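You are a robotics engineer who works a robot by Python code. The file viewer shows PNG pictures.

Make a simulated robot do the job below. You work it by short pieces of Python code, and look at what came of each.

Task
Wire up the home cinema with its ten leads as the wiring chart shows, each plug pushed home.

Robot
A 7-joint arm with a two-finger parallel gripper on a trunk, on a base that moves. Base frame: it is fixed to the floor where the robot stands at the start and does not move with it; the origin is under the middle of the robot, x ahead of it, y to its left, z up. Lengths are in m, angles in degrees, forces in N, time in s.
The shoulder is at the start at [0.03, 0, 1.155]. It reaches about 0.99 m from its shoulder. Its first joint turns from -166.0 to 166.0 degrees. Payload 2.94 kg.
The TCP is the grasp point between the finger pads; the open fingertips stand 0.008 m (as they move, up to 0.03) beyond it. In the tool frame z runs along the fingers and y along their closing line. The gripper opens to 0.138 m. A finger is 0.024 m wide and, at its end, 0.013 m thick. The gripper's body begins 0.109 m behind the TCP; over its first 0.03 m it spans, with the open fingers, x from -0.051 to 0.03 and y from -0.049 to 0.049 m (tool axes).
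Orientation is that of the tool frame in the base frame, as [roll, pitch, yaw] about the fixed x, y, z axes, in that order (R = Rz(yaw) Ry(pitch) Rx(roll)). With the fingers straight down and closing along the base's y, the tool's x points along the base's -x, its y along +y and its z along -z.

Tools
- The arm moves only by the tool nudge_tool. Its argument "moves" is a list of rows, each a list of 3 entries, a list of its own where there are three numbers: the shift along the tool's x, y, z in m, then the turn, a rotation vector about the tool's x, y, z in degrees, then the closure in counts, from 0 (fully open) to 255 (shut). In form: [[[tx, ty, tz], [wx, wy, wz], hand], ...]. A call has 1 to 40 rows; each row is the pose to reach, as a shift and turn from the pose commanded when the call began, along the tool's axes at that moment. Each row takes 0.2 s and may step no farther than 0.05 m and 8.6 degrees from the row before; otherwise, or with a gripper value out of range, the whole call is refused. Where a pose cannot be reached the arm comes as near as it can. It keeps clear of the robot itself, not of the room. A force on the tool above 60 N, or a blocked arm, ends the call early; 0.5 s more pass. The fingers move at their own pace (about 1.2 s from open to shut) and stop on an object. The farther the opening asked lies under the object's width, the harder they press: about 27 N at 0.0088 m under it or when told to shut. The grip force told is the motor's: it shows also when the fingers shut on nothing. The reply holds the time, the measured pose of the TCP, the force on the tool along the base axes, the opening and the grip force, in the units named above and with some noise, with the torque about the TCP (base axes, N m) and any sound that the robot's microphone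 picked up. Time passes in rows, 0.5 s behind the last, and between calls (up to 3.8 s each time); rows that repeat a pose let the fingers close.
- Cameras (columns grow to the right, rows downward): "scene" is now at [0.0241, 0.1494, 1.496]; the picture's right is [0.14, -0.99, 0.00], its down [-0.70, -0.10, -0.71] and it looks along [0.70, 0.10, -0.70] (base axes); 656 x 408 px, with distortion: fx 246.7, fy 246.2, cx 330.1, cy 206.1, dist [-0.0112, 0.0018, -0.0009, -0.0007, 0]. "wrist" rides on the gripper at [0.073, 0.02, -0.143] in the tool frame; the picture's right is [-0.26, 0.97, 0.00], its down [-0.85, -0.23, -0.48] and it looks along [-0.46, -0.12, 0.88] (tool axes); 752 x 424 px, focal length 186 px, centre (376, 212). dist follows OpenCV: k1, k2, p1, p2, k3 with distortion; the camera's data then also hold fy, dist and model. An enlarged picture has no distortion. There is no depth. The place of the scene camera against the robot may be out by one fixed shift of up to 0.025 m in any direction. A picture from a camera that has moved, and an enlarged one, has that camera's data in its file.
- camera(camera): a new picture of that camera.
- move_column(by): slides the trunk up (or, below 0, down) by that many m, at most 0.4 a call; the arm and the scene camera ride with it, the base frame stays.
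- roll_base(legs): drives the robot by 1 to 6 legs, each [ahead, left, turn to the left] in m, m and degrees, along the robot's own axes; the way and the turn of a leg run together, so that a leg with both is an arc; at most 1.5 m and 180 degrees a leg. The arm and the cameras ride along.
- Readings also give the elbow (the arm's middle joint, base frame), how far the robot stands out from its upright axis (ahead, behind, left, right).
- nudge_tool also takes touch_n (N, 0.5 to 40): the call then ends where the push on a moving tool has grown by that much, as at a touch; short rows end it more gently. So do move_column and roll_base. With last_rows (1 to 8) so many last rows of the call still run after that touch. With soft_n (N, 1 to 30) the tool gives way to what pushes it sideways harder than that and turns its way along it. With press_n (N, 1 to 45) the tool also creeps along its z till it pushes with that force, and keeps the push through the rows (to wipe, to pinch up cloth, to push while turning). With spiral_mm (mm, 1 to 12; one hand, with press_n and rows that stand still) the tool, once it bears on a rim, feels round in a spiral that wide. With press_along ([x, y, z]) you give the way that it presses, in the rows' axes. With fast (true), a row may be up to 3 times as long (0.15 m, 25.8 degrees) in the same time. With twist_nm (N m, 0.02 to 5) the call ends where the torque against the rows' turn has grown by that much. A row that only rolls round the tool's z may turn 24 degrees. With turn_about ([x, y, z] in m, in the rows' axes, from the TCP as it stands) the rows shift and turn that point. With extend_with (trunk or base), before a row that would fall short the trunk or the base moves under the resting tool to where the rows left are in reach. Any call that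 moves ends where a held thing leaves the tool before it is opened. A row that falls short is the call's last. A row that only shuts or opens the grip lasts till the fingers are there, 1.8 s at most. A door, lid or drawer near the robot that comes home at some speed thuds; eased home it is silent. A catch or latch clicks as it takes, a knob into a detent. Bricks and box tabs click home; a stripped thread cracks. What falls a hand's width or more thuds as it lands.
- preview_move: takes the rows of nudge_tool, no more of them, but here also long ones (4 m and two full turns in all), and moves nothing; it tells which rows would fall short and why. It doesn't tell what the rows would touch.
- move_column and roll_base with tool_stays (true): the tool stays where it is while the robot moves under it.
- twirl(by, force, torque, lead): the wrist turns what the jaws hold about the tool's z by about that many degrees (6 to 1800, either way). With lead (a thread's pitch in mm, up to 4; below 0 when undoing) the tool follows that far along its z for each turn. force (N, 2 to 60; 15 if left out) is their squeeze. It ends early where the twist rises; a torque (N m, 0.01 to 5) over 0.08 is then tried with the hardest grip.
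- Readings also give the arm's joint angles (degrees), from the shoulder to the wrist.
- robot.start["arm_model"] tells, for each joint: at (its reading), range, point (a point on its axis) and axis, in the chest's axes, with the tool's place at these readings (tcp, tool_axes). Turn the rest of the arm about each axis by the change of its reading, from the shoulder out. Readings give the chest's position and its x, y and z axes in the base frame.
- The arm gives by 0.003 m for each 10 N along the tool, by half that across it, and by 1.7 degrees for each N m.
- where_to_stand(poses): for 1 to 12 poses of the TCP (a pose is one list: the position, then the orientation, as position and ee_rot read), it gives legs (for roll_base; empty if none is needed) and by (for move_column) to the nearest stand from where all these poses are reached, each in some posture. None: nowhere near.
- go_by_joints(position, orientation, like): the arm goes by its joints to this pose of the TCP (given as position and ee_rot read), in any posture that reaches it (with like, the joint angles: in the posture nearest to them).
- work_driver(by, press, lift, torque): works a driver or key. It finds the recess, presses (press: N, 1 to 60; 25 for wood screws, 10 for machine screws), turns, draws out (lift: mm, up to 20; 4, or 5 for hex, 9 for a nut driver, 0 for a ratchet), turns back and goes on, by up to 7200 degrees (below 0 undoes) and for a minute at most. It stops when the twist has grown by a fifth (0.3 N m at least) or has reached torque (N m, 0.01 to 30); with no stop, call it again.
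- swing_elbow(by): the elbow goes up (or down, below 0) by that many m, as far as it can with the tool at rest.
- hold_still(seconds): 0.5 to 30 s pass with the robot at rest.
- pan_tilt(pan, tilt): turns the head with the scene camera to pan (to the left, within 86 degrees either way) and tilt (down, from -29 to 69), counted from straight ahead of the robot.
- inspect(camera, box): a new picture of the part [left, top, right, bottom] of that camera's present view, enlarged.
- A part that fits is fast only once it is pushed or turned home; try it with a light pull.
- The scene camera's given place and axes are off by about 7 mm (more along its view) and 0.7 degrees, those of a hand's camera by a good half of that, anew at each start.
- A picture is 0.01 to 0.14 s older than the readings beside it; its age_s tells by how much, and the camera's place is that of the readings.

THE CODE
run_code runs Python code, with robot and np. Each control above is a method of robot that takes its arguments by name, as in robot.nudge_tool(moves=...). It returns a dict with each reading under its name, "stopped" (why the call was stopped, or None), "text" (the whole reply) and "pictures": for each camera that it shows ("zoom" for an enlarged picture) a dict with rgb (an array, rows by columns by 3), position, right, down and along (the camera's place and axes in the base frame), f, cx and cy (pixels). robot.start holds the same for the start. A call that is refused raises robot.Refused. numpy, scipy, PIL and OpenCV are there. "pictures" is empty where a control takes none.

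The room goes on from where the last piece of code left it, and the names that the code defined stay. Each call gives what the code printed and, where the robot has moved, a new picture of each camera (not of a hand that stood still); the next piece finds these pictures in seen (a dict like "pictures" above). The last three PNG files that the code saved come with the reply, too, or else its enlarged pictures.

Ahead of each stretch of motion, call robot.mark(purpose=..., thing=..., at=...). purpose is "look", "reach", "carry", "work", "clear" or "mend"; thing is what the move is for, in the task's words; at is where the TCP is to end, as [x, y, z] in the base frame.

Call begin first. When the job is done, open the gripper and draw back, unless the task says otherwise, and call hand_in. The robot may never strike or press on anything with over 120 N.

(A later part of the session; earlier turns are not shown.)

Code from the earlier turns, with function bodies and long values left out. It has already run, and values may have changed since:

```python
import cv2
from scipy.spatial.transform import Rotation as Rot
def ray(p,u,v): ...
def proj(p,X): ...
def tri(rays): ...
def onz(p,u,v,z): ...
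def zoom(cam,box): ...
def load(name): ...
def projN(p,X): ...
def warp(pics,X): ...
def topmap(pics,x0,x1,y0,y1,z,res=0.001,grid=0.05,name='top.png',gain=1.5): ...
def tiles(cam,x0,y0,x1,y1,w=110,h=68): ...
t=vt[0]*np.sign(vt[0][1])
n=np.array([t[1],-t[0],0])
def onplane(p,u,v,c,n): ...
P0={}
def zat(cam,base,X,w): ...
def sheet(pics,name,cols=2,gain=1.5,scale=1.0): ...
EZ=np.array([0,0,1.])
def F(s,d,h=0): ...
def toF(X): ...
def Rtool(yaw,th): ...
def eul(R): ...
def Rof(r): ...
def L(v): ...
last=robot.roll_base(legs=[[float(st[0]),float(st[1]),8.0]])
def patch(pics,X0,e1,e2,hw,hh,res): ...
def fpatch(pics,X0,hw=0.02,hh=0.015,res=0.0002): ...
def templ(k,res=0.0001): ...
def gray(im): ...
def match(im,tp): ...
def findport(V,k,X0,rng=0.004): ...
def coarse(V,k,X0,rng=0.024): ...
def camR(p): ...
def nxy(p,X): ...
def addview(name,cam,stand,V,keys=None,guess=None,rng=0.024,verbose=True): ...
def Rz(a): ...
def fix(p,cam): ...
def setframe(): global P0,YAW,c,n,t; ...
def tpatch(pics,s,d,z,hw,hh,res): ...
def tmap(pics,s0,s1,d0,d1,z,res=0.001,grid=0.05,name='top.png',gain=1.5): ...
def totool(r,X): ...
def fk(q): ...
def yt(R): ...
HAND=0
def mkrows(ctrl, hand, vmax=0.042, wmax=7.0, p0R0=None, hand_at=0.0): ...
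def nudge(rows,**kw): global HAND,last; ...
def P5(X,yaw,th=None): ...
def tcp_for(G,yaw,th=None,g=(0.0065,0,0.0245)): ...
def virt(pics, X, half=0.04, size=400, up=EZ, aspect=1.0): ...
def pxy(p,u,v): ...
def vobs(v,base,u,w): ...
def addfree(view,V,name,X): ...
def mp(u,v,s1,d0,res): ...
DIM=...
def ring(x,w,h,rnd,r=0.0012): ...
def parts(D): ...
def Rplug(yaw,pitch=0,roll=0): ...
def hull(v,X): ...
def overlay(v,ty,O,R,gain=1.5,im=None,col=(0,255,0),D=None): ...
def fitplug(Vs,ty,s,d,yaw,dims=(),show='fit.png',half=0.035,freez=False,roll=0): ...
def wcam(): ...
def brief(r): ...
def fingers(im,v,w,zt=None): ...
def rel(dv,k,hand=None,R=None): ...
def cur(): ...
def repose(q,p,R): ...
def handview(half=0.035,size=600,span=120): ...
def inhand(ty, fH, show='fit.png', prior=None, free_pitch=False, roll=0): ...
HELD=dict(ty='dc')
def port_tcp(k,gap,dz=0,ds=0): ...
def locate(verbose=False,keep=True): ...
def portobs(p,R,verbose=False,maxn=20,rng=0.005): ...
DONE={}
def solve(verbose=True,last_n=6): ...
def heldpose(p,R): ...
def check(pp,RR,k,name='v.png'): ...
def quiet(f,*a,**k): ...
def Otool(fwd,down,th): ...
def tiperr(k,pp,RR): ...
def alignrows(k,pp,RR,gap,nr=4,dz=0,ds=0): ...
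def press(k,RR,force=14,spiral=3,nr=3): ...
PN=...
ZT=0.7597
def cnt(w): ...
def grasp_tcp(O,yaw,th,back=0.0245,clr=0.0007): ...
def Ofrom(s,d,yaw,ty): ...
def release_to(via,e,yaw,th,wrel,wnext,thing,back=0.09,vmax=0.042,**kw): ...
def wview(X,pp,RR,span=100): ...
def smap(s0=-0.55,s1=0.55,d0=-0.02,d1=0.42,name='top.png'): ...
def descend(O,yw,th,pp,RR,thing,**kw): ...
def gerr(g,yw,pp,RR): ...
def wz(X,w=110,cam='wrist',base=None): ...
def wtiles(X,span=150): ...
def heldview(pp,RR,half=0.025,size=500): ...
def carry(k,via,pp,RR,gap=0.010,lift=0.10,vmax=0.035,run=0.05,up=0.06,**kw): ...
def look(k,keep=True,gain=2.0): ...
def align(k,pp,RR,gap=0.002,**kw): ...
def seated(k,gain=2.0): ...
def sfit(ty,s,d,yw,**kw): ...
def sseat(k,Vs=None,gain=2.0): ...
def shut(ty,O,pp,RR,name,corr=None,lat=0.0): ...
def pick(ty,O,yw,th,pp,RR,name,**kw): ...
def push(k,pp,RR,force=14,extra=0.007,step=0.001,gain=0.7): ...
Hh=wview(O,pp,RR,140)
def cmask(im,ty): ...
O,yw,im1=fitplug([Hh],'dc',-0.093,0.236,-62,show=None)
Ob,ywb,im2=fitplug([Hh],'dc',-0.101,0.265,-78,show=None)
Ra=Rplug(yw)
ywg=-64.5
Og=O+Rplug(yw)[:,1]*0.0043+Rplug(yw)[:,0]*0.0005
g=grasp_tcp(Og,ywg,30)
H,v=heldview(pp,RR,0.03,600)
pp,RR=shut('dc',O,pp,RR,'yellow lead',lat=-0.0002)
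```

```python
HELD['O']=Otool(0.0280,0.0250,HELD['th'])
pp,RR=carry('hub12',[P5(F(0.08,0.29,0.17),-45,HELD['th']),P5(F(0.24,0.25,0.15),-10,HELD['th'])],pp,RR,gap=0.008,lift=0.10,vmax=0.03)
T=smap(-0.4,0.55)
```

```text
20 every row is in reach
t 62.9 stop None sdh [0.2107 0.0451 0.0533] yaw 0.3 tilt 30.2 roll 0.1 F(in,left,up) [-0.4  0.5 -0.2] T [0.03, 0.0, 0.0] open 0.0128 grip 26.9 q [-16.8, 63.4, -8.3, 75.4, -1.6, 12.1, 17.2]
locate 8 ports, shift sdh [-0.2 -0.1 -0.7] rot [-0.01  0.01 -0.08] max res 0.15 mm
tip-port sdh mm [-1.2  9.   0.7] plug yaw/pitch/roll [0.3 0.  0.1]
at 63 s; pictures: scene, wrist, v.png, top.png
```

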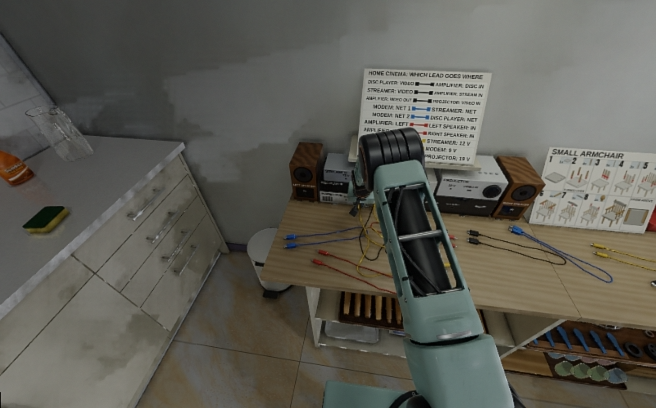

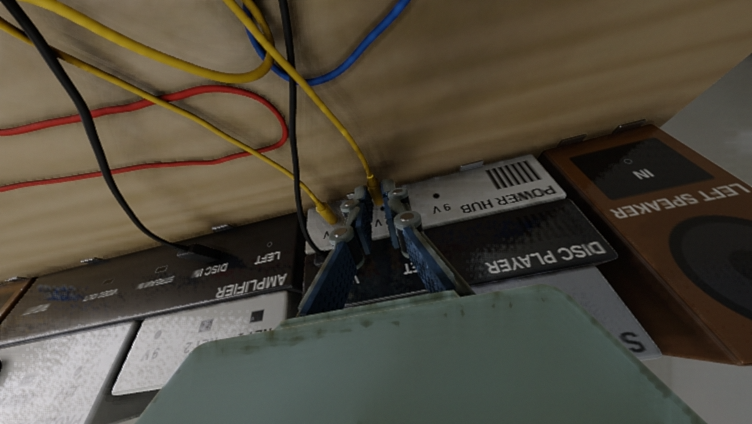

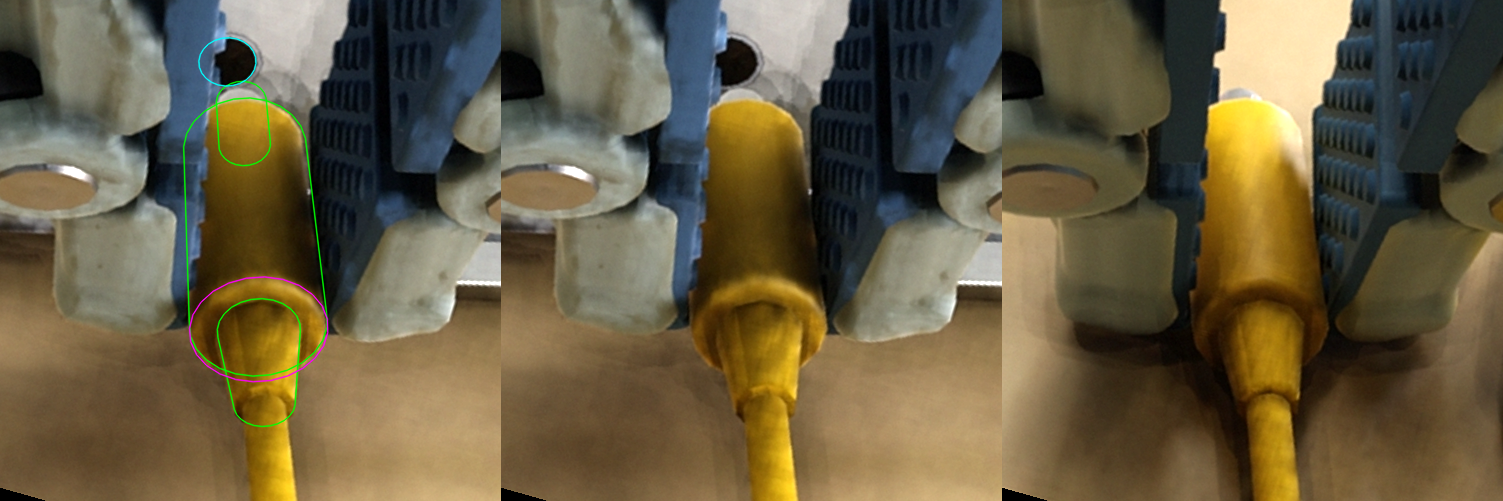

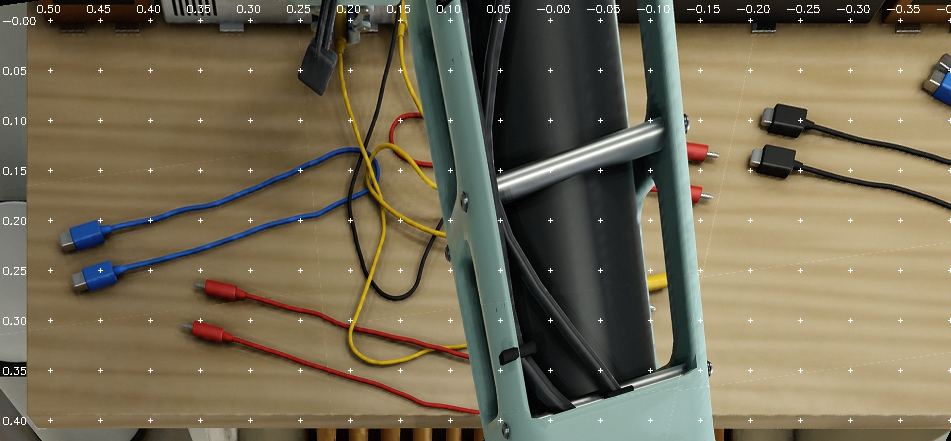

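```python
def push(k,pp,RR,force=15,extra=0.008,step=0.001,gain=0.8):
    O,Rp=heldpose(pp,RR);tl=DIM[HELD['ty']]['tl']
    er=toF(O+Rp[:,0]*tl)-toF(P0[k]);gap=er[1]
    xs=[];x=0
    while x<gap+tl+extra: x+=(0.002 if x<gap-0.004 else step);xs.append(x)
    cor=(-er[0]*t-er[2]*EZ)*gain
    w=Rot.from_matrix(RR.T@Rtool(YAW,HELD['th'])).as_rotvec(degrees=True)
    if np.linalg.norm(w)<0.7: w=w*0
    tipt=RR.T@(O+Rp[:,0]*tl-pp);rows=[]
    for x in xs:
        f=min(1,x/max(gap-0.002,step));Rw=Rot.from_rotvec(w*f*gain,degrees=True).as_matrix()
        rows.append([L(RR.T@(n*x+cor*f)+tipt-Rw@tipt),L(w*f*gain),HAND])
    robot.mark(purpose='work',thing='push the plug home: '+PN[k],at=L(port_tcp(k,-tl)))
    return nudge(rows,touch_n=force)
push('hub12',pp,RR)
pp,RR=seated('hub12')
```

```text
t 68.0 stop stopped in row 23: the force on the tool changed by as much as was asked; the commanded pose now lies on the row's line, as far along as the tool got sdh [0.2134 0.0275 0.0528] yaw 0.3 tilt 29.4 roll 0.1 F(in,left,up) [-3.5 -0.6  2.6] T [0.0, 0.06, 0.0] open 0.0128 grip 27.0 q [-15.8, 65.9, -7.6, 69.2, -1.5, 16.5, 16.7]
  > heard: snap
  > stopped in row 23: the force on the tool changed by as much as was asked; the commanded pose now lies on the row's line, as far along as the tool got
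locate 6 ports, shift sdh [-1.4  0.7 -0.3] rot [-0.04 -0.04 -0.17] max res 0.10 mm
tip-port sdh mm [ 0.2 -7.6  0. ] plug yaw/pitch/roll [ 0.1 -0.7  0.1]
seated plug would be in hand at [ 0.0284 -0.0002 -0.0251] assumed [ 0.028  0.    -0.025]
at 68 s; pictures: scene, wrist, v.png
```

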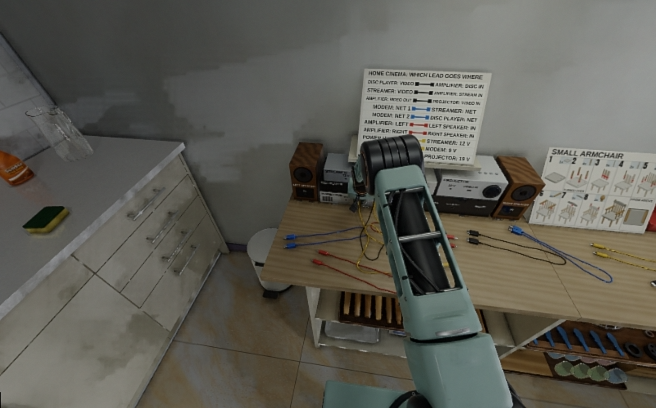

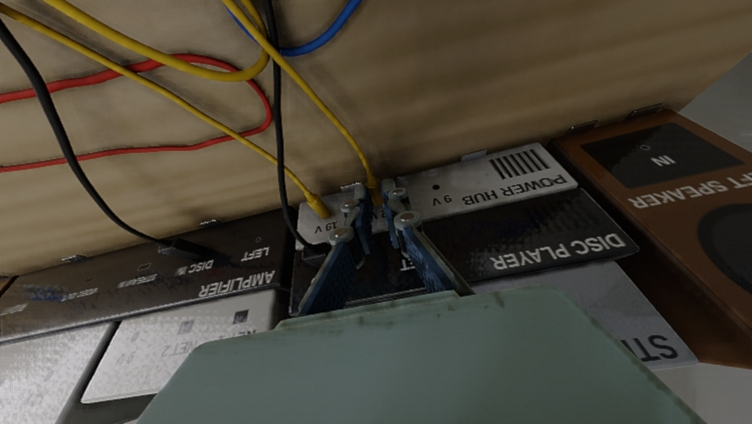

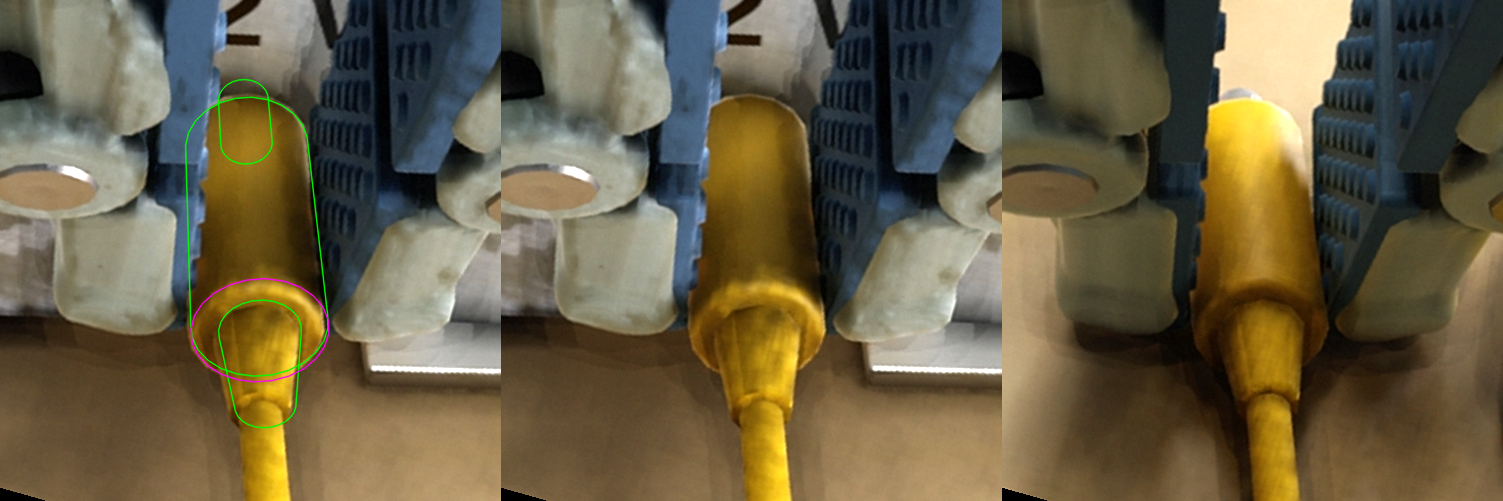

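```python
DONE['hub12']='Ya'
def hoverfit(ty,O,yw,span=130,roll=0):
    pp,RR=locate();Hh=wview(O,pp,RR,span);q=toF(O-Rplug(yw)[:,0]*0.015)
    O,yw,ims=fitplug([Hh],ty,q[0],q[1],yw,show=None,roll=roll);q=toF(O-Rplug(yw)[:,0]*0.015)
    sheet([cv2.resize(ims[0],None,fx=1.5,fy=1.5),tmap(Hh,q[0]-0.063,q[0]+0.063,q[1]-0.063,q[1]+0.063,ZT+0.0065,res=0.0003,grid=0.02,name=None)],'fit.png',gain=1)
    return pp,RR,O,yw
O,yw=sfit('rca',0.343,0.312,73,show=None)
g=grasp_tcp(O,yw,30)
release_to([P5(F(0.27,0.2,0.2),35,30)],g+EZ*0.035,yw,30,0.022,0.026,'red lead')
pp,RR,O,yw=hoverfit('rca',O,yw)
T=smap(-0.4,0.55)
```

```text
rca centre [0.3414 0.3125 0.0065] yaw 74.0 {}
17 every row is in reach
t 69.1 stop None sdh [0.2122 0.0269 0.0523] yaw 0.2 tilt 29.5 roll 0.1 F(in,left,up) [-0.9 -0.8 -0.7] T [-0.01, 0.01, 0.0] open 0.0218 grip 0.0 q [-15.8, 65.9, -7.6, 69.4, -1.5, 16.2, 16.7]
  > mean force: [-0.26, -0.08, -0.19]
t 72.8 stop None sdh [0.3284 0.3162 0.0626] yaw 73.7 tilt 30.2 roll -1.0 F(in,left,up) [ 0.   0.1 -0.1] T [0.0, -0.02, 0.02] open 0.0258 grip 0.1 q [15.3, 53.9, 36.5, 116.7, -32.7, 2.7, -35.5]
locate 3 ports, shift sdh [-1.2 -0.6 -0.4] rot [-0.03  0.   -0.03] max res 0.03 mm
rca centre [0.34   0.3127 0.0065] yaw 74.7 {}
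at 73 s; pictures: scene, wrist, fit.png, top.png
```

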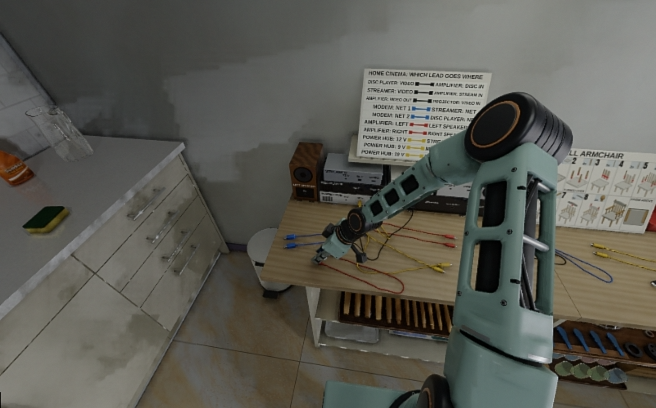

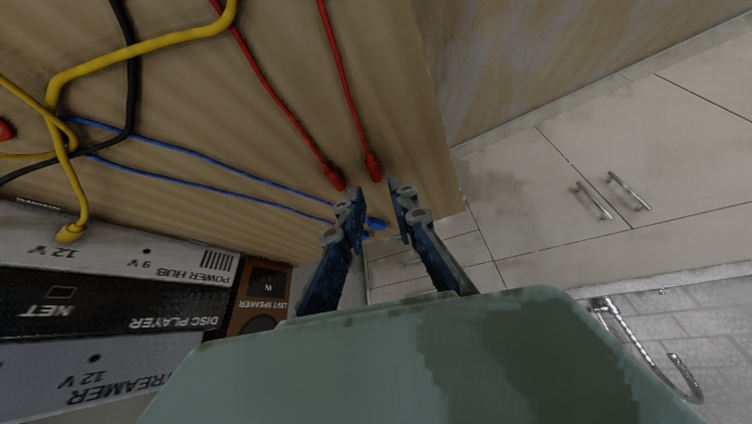

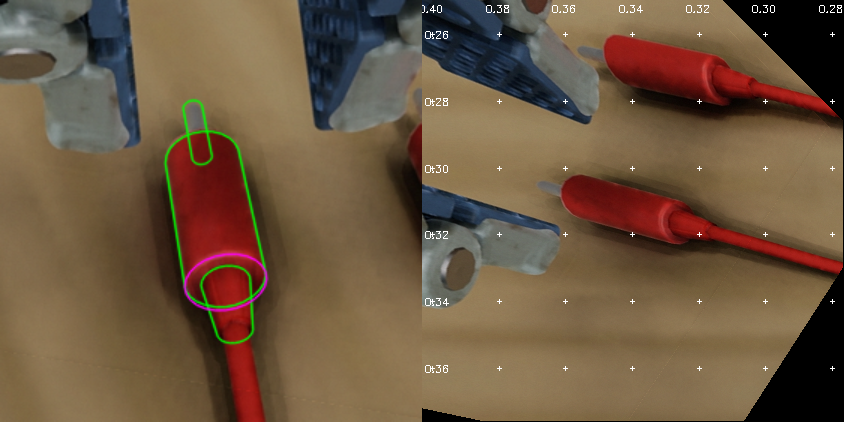

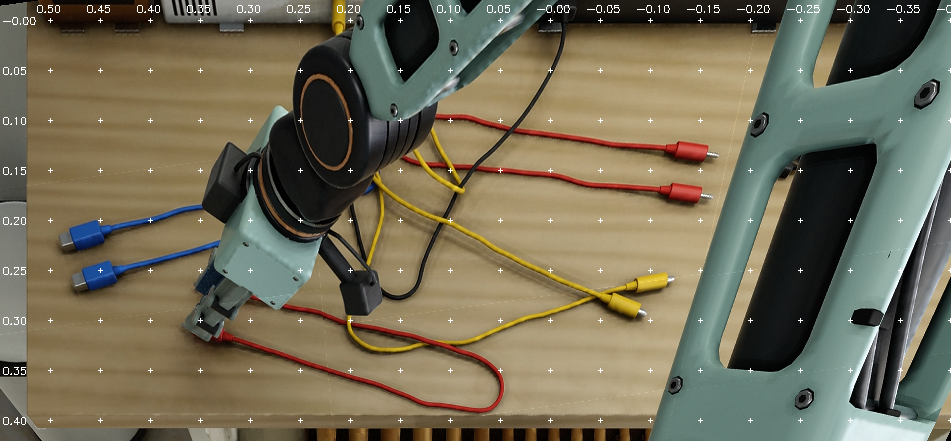

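```python
pp,RR=pick('rca',O,yw,30,pp,RR,'red lead')
```

```text
t 74.0 stop None sdh [0.3281 0.3169 0.0333] yaw 74.7 tilt 30.3 roll 0.1 F(in,left,up) [-0.9 -0.7 -0.3] T [0.01, 0.01, 0.01] open 0.0258 grip 0.0 q [15.4, 59.0, 35.7, 114.0, -34.3, 2.7, -37.3]
locate 3 ports, shift sdh [-1.  -0.9 -1.1] rot [-0.01  0.02 -0.03] max res 0.06 mm
grasp err (along,left,up) mm [ 0.3 -0.2  0.4] A over table 1.1
t 74.7 stop None sdh [0.328  0.3169 0.033 ] yaw 74.7 tilt 30.3 roll 0.1 F(in,left,up) [-0.8 -0.4 -0.2] T [0.02, -0.01, 0.01] open 0.0128 grip 27.2 q [15.3, 59.0, 35.7, 114.0, -34.3, 2.6, -37.3]
  > mean force: [0.21, 0.18, -0.07]
locate 3 ports, shift sdh [-1.1 -0.9 -1. ] rot [-0.01  0.02 -0.03] max res 0.06 mm
held fwd/down [ 0.0285  0.     -0.0255] 30.23985116556659
at 75 s; pictures: scene, wrist, v.png
```

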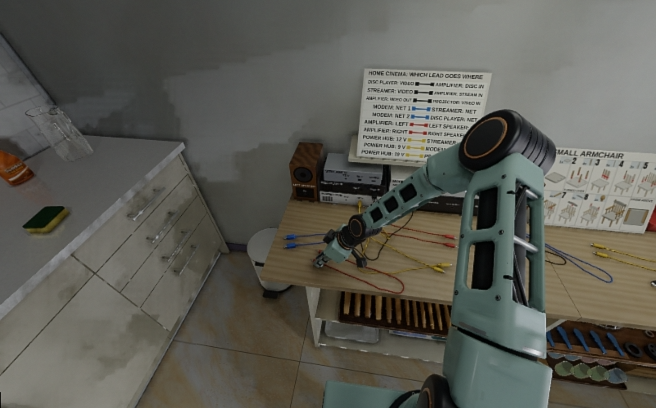

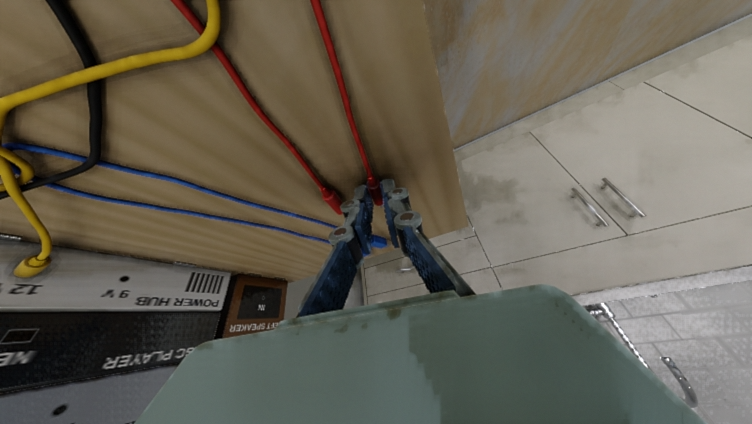

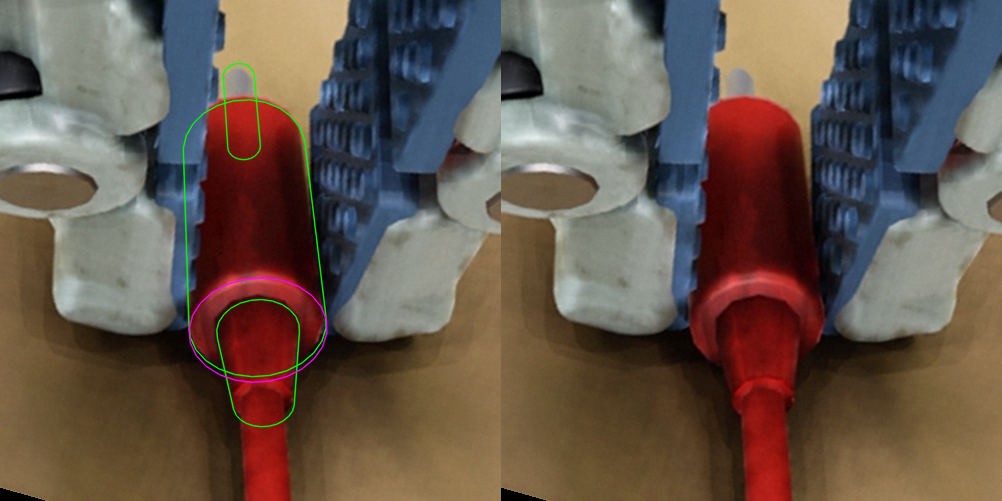

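```python
HELD['O']=Otool(0.0293,0.0256,HELD['th']);DIM['rca'].update(tl=0.013)
pp,RR=carry('aL',[P5(F(0.29,0.20,0.20),50,HELD['th']),P5(F(0.12,0.16,0.22),15,HELD['th'])],pp,RR,gap=0.008,lift=0.11,vmax=0.032,up=0.09,run=0.04)
```

```text
19 every row is in reach
t 78.9 stop None sdh [0.0751 0.0504 0.0643] yaw 0.1 tilt 30.0 roll -0.3 F(in,left,up) [-0.1  0.1 -0.3] T [0.01, 0.01, -0.01] open 0.0128 grip 27.4 q [2.6, 59.2, 1.8, 81.6, -7.2, 9.3, 5.6]
locate 11 ports, shift sdh [-1.4  0.5  0.5] rot [ 0.01  0.04 -0.08] max res 0.08 mm
tip-port sdh mm [1.6 8.8 0.1] plug yaw/pitch/roll [ 0.1 -0.3 -0.3]
at 79 s; pictures: scene, wrist, v.png
```

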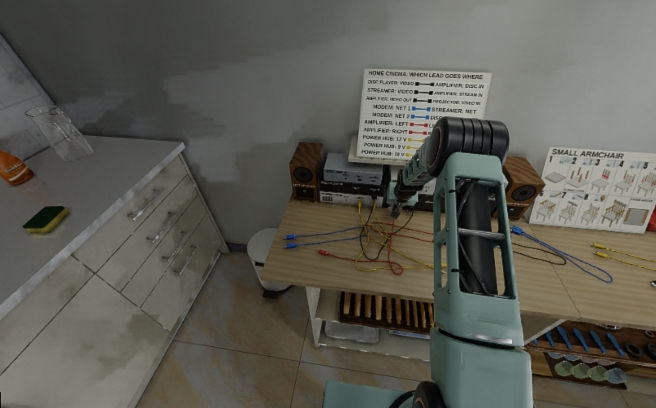

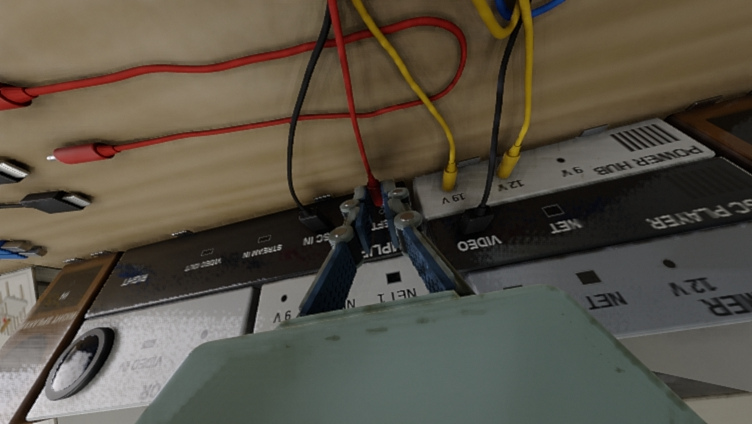

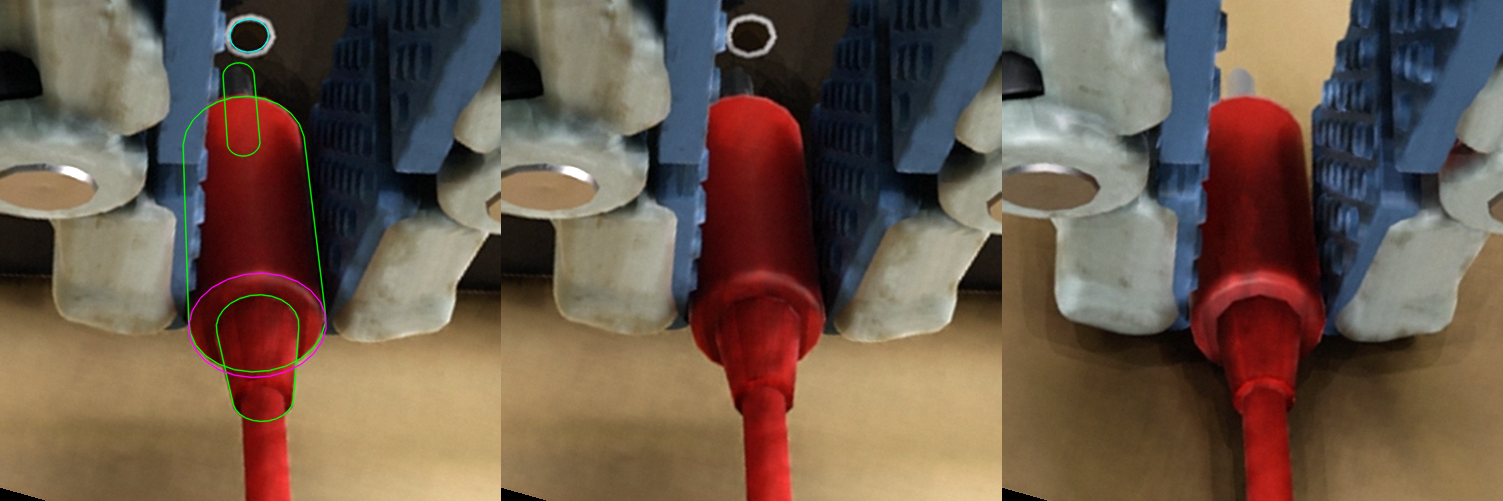

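```python
HELD['O'][1]=0.0003
push('aL',pp,RR,gain=0.85)
pp,RR=seated('aL')
```

```text
t 84.8 stop stopped in row 27: the force on the tool changed by as much as was asked; the commanded pose now lies on the row's line, as far along as the tool got sdh [0.0731 0.0282 0.0647] yaw 0.4 tilt 29.2 roll -0.2 F(in,left,up) [-3.1 -0.4  0.4] T [-0.03, 0.1, 0.01] open 0.0128 grip 26.5 q [3.5, 62.2, 3.0, 74.4, -7.3, 14.4, 4.6]
  > heard: snap
  > stopped in row 27: the force on the tool changed by as much as was asked; the commanded pose now lies on the row's line, as far along as the tool got
locate 11 ports, shift sdh [-0.9  0.9 -0. ] rot [ 0.03  0.   -0.17] max res 0.05 mm
tip-port sdh mm [  0.6 -12.8  -0.6] plug yaw/pitch/roll [ 0.2 -1.  -0.1]
seated plug would be in hand at [ 0.0295 -0.0003 -0.0252] assumed [ 0.0293  0.0003 -0.0256]
at 85 s; pictures: scene, wrist, v.png
```

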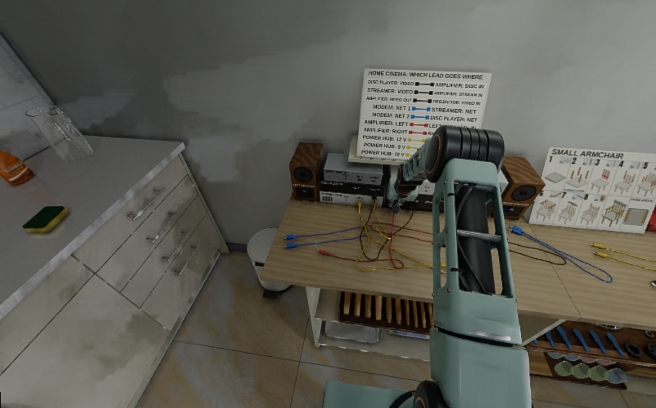

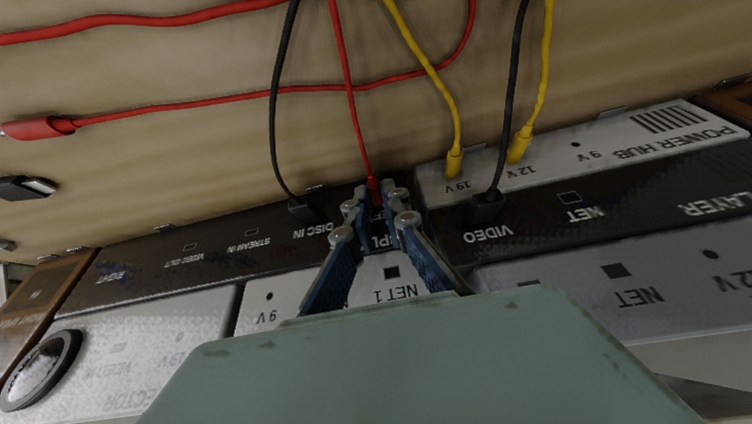

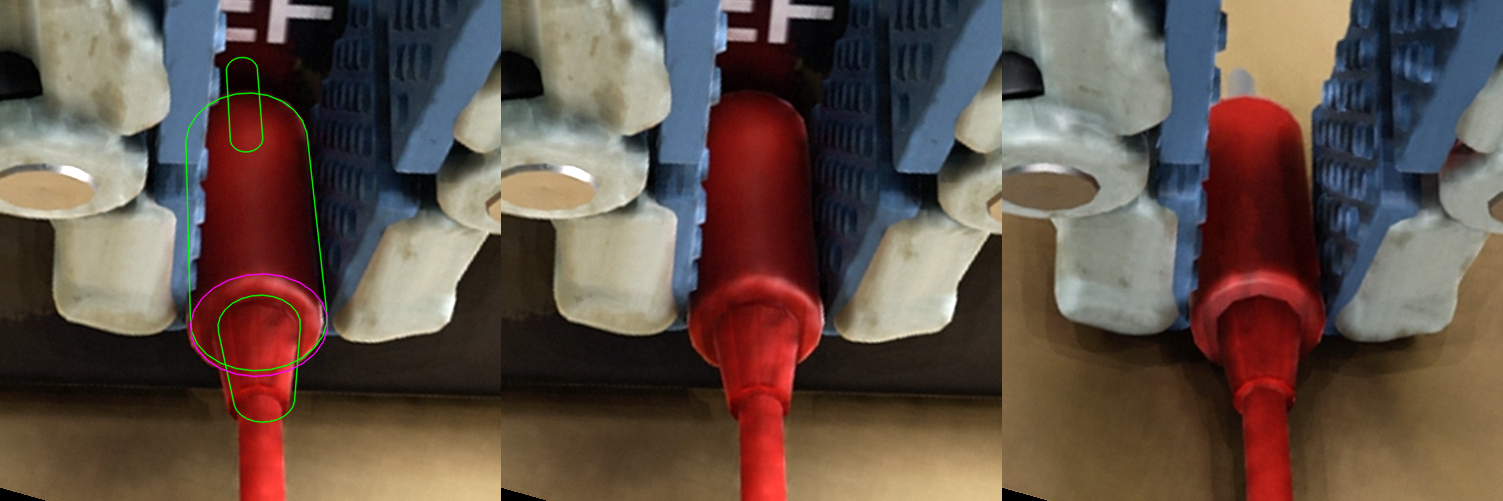

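```python
DONE['aL']='Rb'
T=smap(-0.1,0.55);tmap(T,-0.05,0.5,0.0,0.41,ZT+0.004,res=0.0005)
O,yw=sfit('rca',0.328,0.272,78)
print(robot.where_to_stand(poses=[L(port_tcp('LS',-0.013))+eul(Rtool(YAW,30))])['text'])
```

```text
rca centre [0.3288 0.2696 0.0065] yaw 77.5 {}
legs: [[0.075, 0.15, 0.0]]
by: 0.0
at 85 s; pictures: scene, wrist, top.png, fit.png
```

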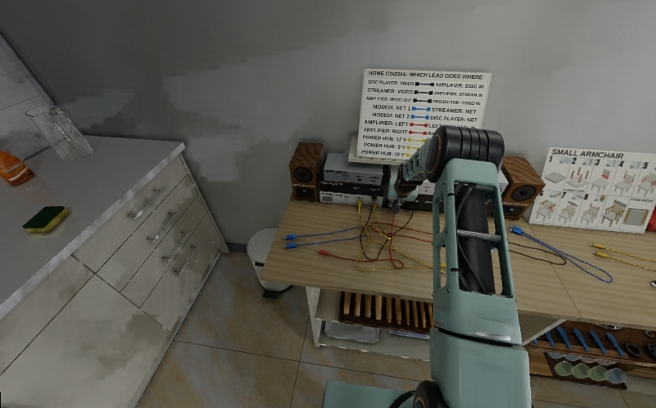

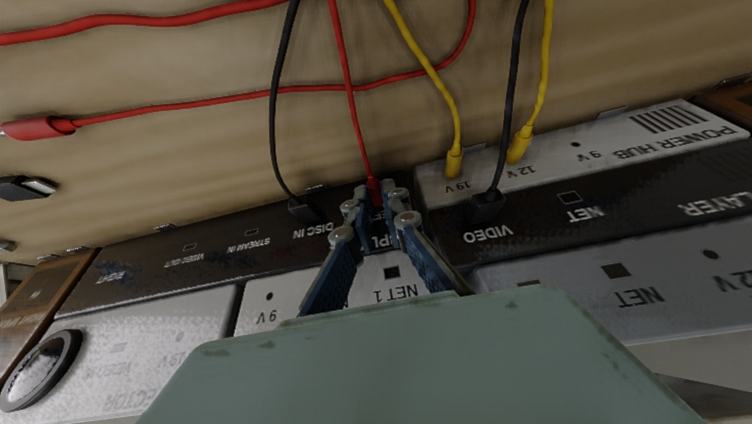

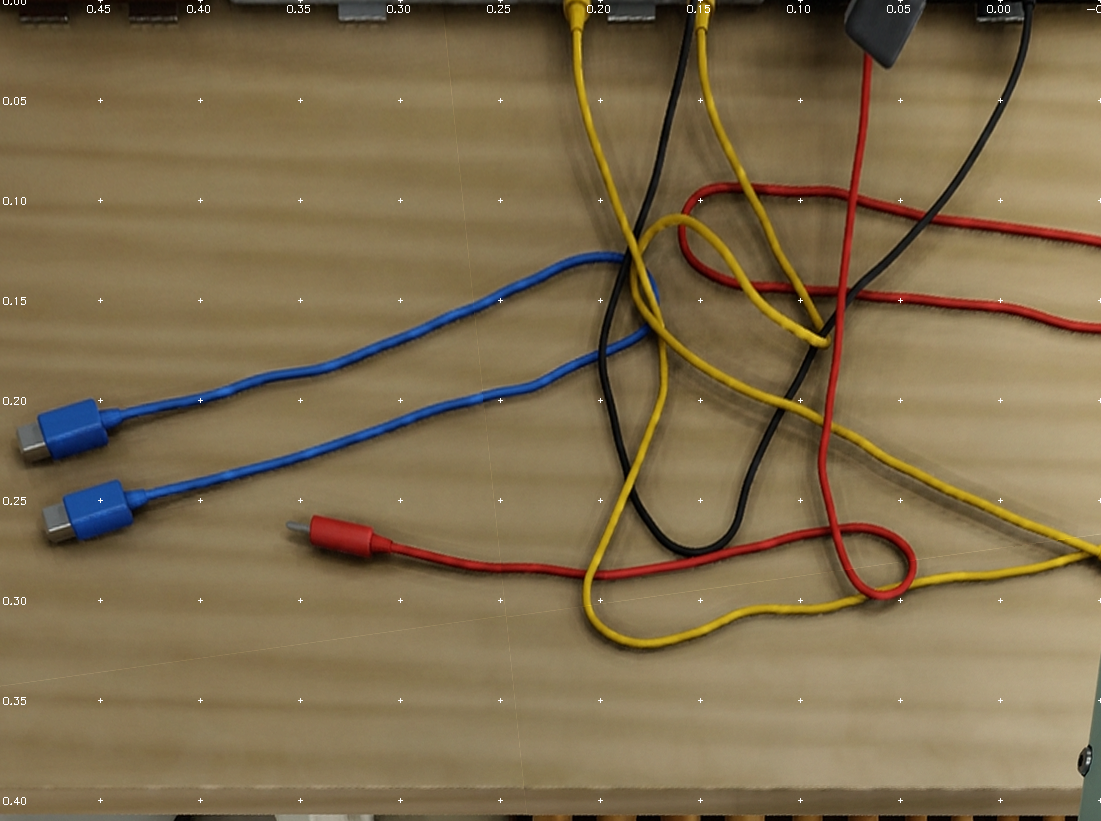

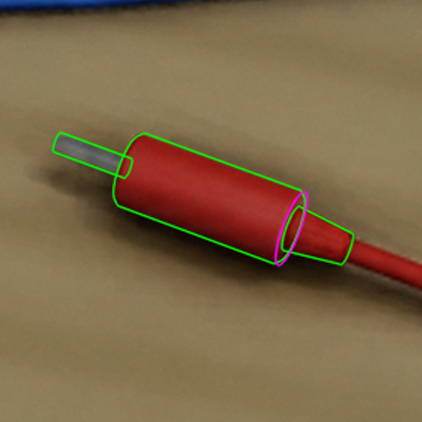

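```python
g=grasp_tcp(O,yw,30)
release_to([P5(F(0.2,0.2,0.22),40,30)],g+EZ*0.035,yw,30,0.022,0.026,'red lead')
pp,RR,O,yw=hoverfit('rca',O,yw)
```

```text
17 every row is in reach
t 85.4 stop None sdh [0.0717 0.0268 0.0664] yaw 0.4 tilt 30.3 roll -0.4 F(in,left,up) [-0.3 -0.3  0.1] T [-0.02, -0.01, -0.02] open 0.0218 grip 0.0 q [3.0, 62.0, 2.4, 75.3, -7.3, 12.6, 4.9]
  > mean force: [-0.9, -0.32, -0.27]
t 89.0 stop None sdh [0.3168 0.2713 0.0647] yaw 77.3 tilt 30.2 roll -0.9 F(in,left,up) [-0.2 -0.4  0.6] T [-0.03, 0.03, -0.01] open 0.0257 grip 0.0 q [21.4, 60.0, 42.8, 106.9, -31.6, 13.9, -45.8]
locate 4 ports, shift sdh [-1.8 -1.5 -0.5] rot [-0.01 -0.01 -0.05] max res 0.06 mm
rca centre [0.3277 0.2694 0.0065] yaw 78.2 {}
at 89 s; pictures: scene, wrist, fit.png
```

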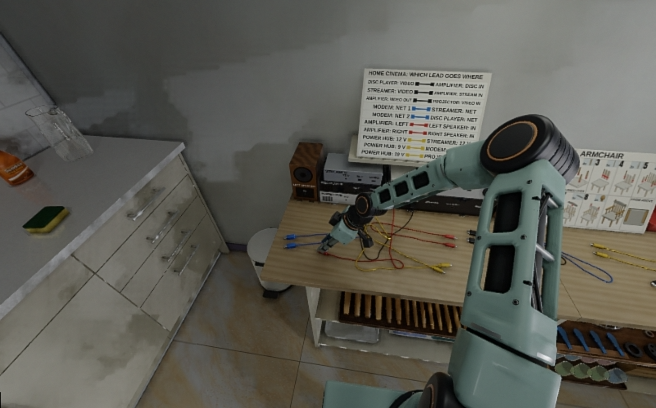

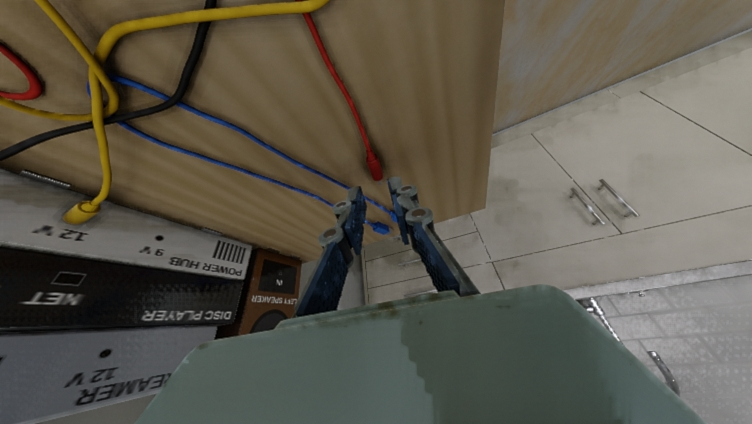

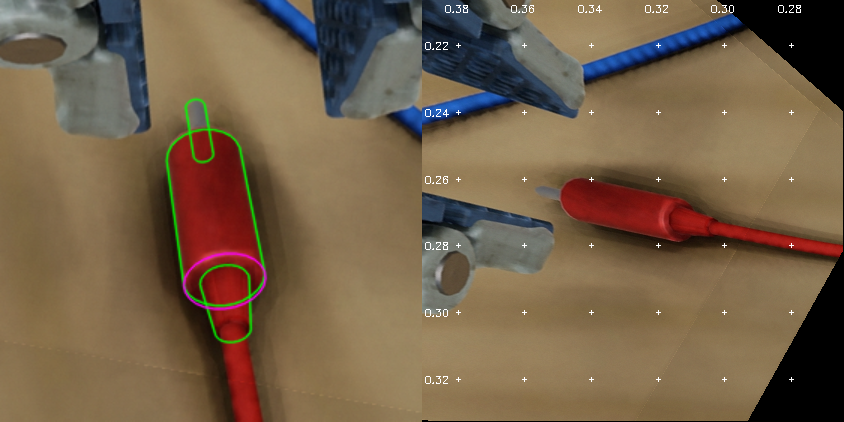

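```python
O=O+Rplug(yw)[:,0]*0.0008
pp,RR=pick('rca',O,yw,30,pp,RR,'red lead')
```

```text
t 90.1 stop None sdh [0.3153 0.273  0.0314] yaw 78.4 tilt 29.7 roll 0.0 F(in,left,up) [0.1 1.4 1.5] T [0.02, -0.03, 0.0] open 0.0257 grip 0.1 q [20.5, 64.6, 41.4, 104.4, -32.9, 13.8, -47.5]
locate 4 ports, shift sdh [-0.9 -0.4  0.6] rot [ 0.11 -0.   -0.06] max res 0.06 mm
grasp err (along,left,up) mm [-0.8  0.4  0.2] A over table 0.9
t 90.8 stop None sdh [0.3151 0.2731 0.0311] yaw 78.4 tilt 29.7 roll 0.0 F(in,left,up) [-0.9  0.3 -0.7] T [0.04, -0.01, 0.02] open 0.0128 grip 27.1 q [20.5, 64.6, 41.3, 104.4, -32.9, 13.7, -47.5]
  > mean force: [-0.27, 0.52, 1.19]
locate 2 ports, shift sdh [-0.9 -0.5  0.4] rot [ 0.08  0.   -0.05] max res 0.06 mm
held fwd/down [ 0.0296  0.     -0.025 ] 29.818130487112775
at 91 s; pictures: scene, wrist, v.png
```

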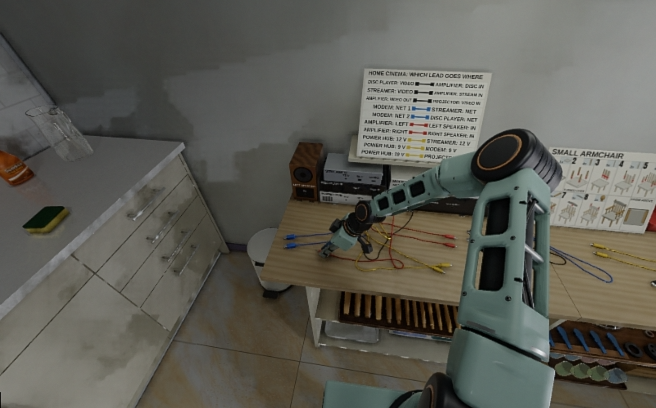

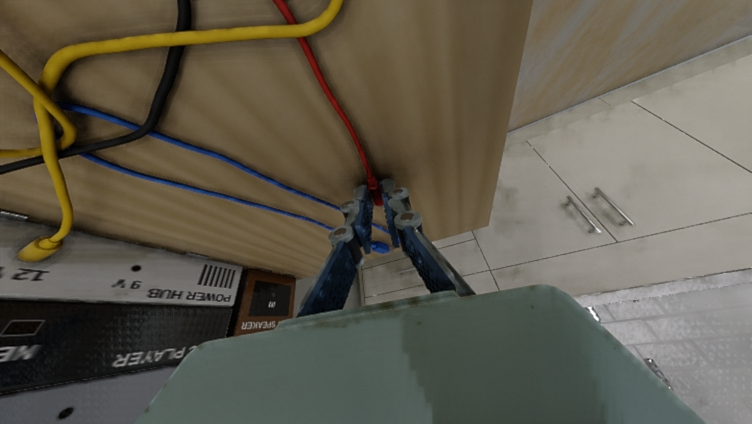

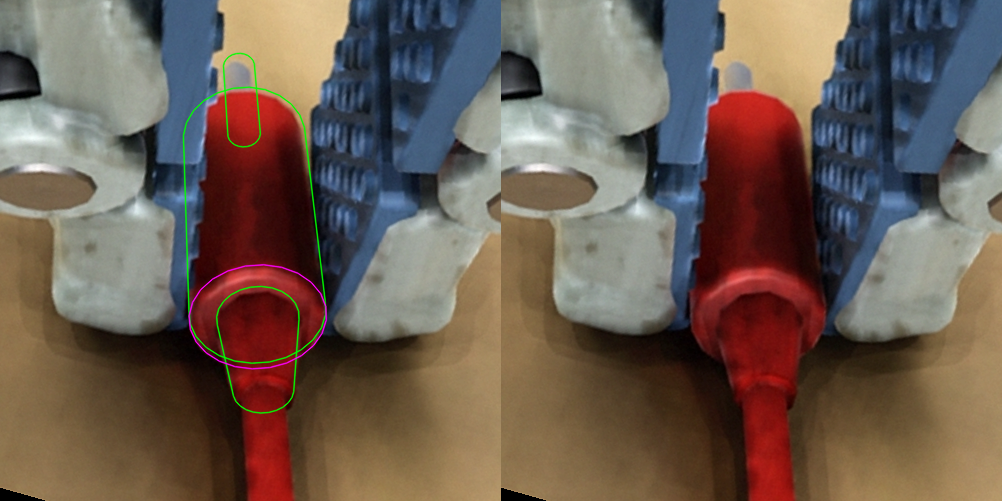

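```python
HELD['O']=Otool(0.0296,0.0253,HELD['th']);HELD['O'][1]=0.0001
def roll(ahead,left,turn=0.0,**kw):
    global last
    last=robot.roll_base(legs=[[float(ahead),float(left),float(turn)]],**kw);brief(last)
    b=last['robot x, y, heading'];print('base s,d',toF([b[0],b[1],0])[:2],'heading',b[2]-YAW)
th=HELD['th'];y0=yt(RR)[0]-YAW
robot.mark(purpose='carry',thing='red lead to '+PN['LS'],at=L(port_tcp('LS',0.008)))
nudge(mkrows([P5(pp+EZ*0.07,y0,th),P5(F(0.335,0.215,0.11),15,th)],255,p0R0=(pp,RR)))
roll(0.055,0.09)
pp,RR=cur();e=port_tcp('LS',0.008)
rows=mkrows([P5(e-n*0.08+EZ*0.02,0,th),P5(e-n*0.04,0,th),P5(e,0,th)],255,vmax=0.03)
pv=robot.preview_move(moves=rows)['text'];print(pv)
if 'every row' in pv:
    nudge(rows);pp,RR=look('LS')
```

```text
t 94.0 stop None sdh [0.3373 0.2152 0.11  ] yaw 14.7 tilt 30.2 roll 0.2 F(in,left,up) [-0.6 -0.1 -0.1] T [-0.04, -0.03, -0.01] open 0.0128 grip 26.7 q [-36.6, 43.7, -11.7, 108.1, 13.5, -0.3, 3.2]
t 95.6 stop None sdh [0.4287 0.1624 0.1103] yaw 14.8 tilt 30.1 roll 0.2 F(in,left,up) [-0.5 -0.2 -0.1] T [0.0, -0.01, 0.02] open 0.0128 grip 26.5 q [-36.3, 43.6, -11.4, 108.1, 13.3, -0.2, 3.0]
base s,d [0.1733 0.736 ] heading 1.1632164454273095
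every row is in reach
t 97.6 stop None sdh [0.4513 0.0501 0.0647] yaw -0.2 tilt 30.0 roll -0.1 F(in,left,up) [-0.  -1.  -0.1] T [0.0, 0.01, 0.03] open 0.0128 grip 26.7 q [-43.8, 65.1, -27.4, 76.5, 22.8, 17.5, 17.9]
locate 2 ports, shift sdh [-0.6  0.3 -0.7] rot [ 0.02  0.   -0.01] max res 0.03 mm
tip-port sdh mm [-1.1  7.6 -0.4] plug yaw/pitch/roll [-0.2  0.1 -0.1]
at 98 s; pictures: scene, wrist, v.png
```

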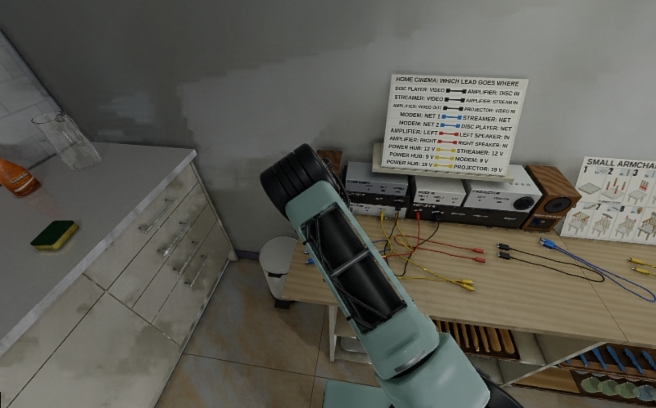

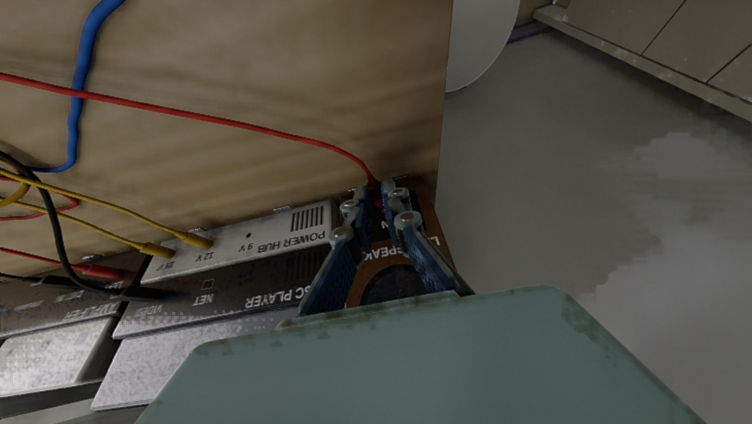

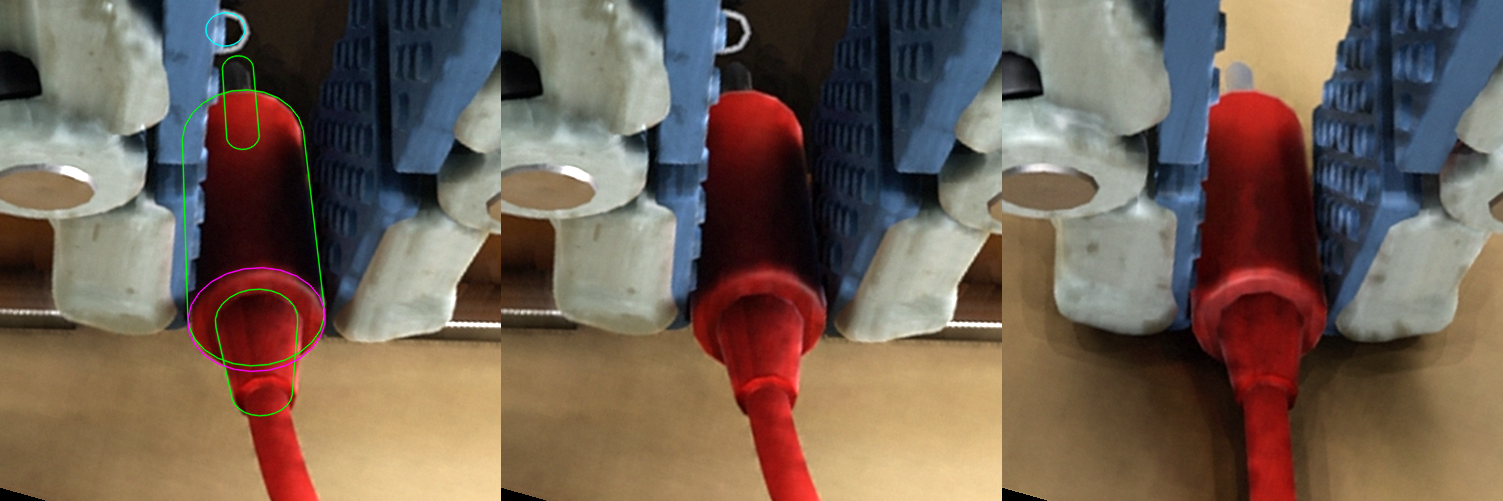

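```python
push('LS',pp,RR,gain=0.9)
pp,RR=seated('LS')
T=smap(-0.6,0.4);tmap(T,-0.6,0.3,-0.02,0.41,ZT+0.005,res=0.0007)
```

```text
t 103.8 stop stopped in row 27: the force on the tool changed by as much as was asked; the commanded pose now lies on the row's line, as far along as the tool got sdh [0.4531 0.0292 0.0641] yaw -0.2 tilt 29.3 roll -0.2 F(in,left,up) [-2.9 -1.2  1.9] T [-0.01, 0.07, 0.03] open 0.0128 grip 27.1 q [-41.8, 67.9, -27.8, 69.6, 22.3, 21.9, 18.3]
  > heard: snap
  > stopped in row 27: the force on the tool changed by as much as was asked; the commanded pose now lies on the row's line, as far along as the tool got
locate 2 ports, shift sdh [-1.  -0.   0.1] rot [-0. -0. -0.] max res 0.03 mm
tip-port sdh mm [  0.1 -13.3  -0.7] plug yaw/pitch/roll [-0.2 -0.5 -0.2]
seated plug would be in hand at [ 0.0293 -0.     -0.0248] assumed [ 0.0296  0.0001 -0.0253]
at 104 s; pictures: scene, wrist, v.png, top.png
```

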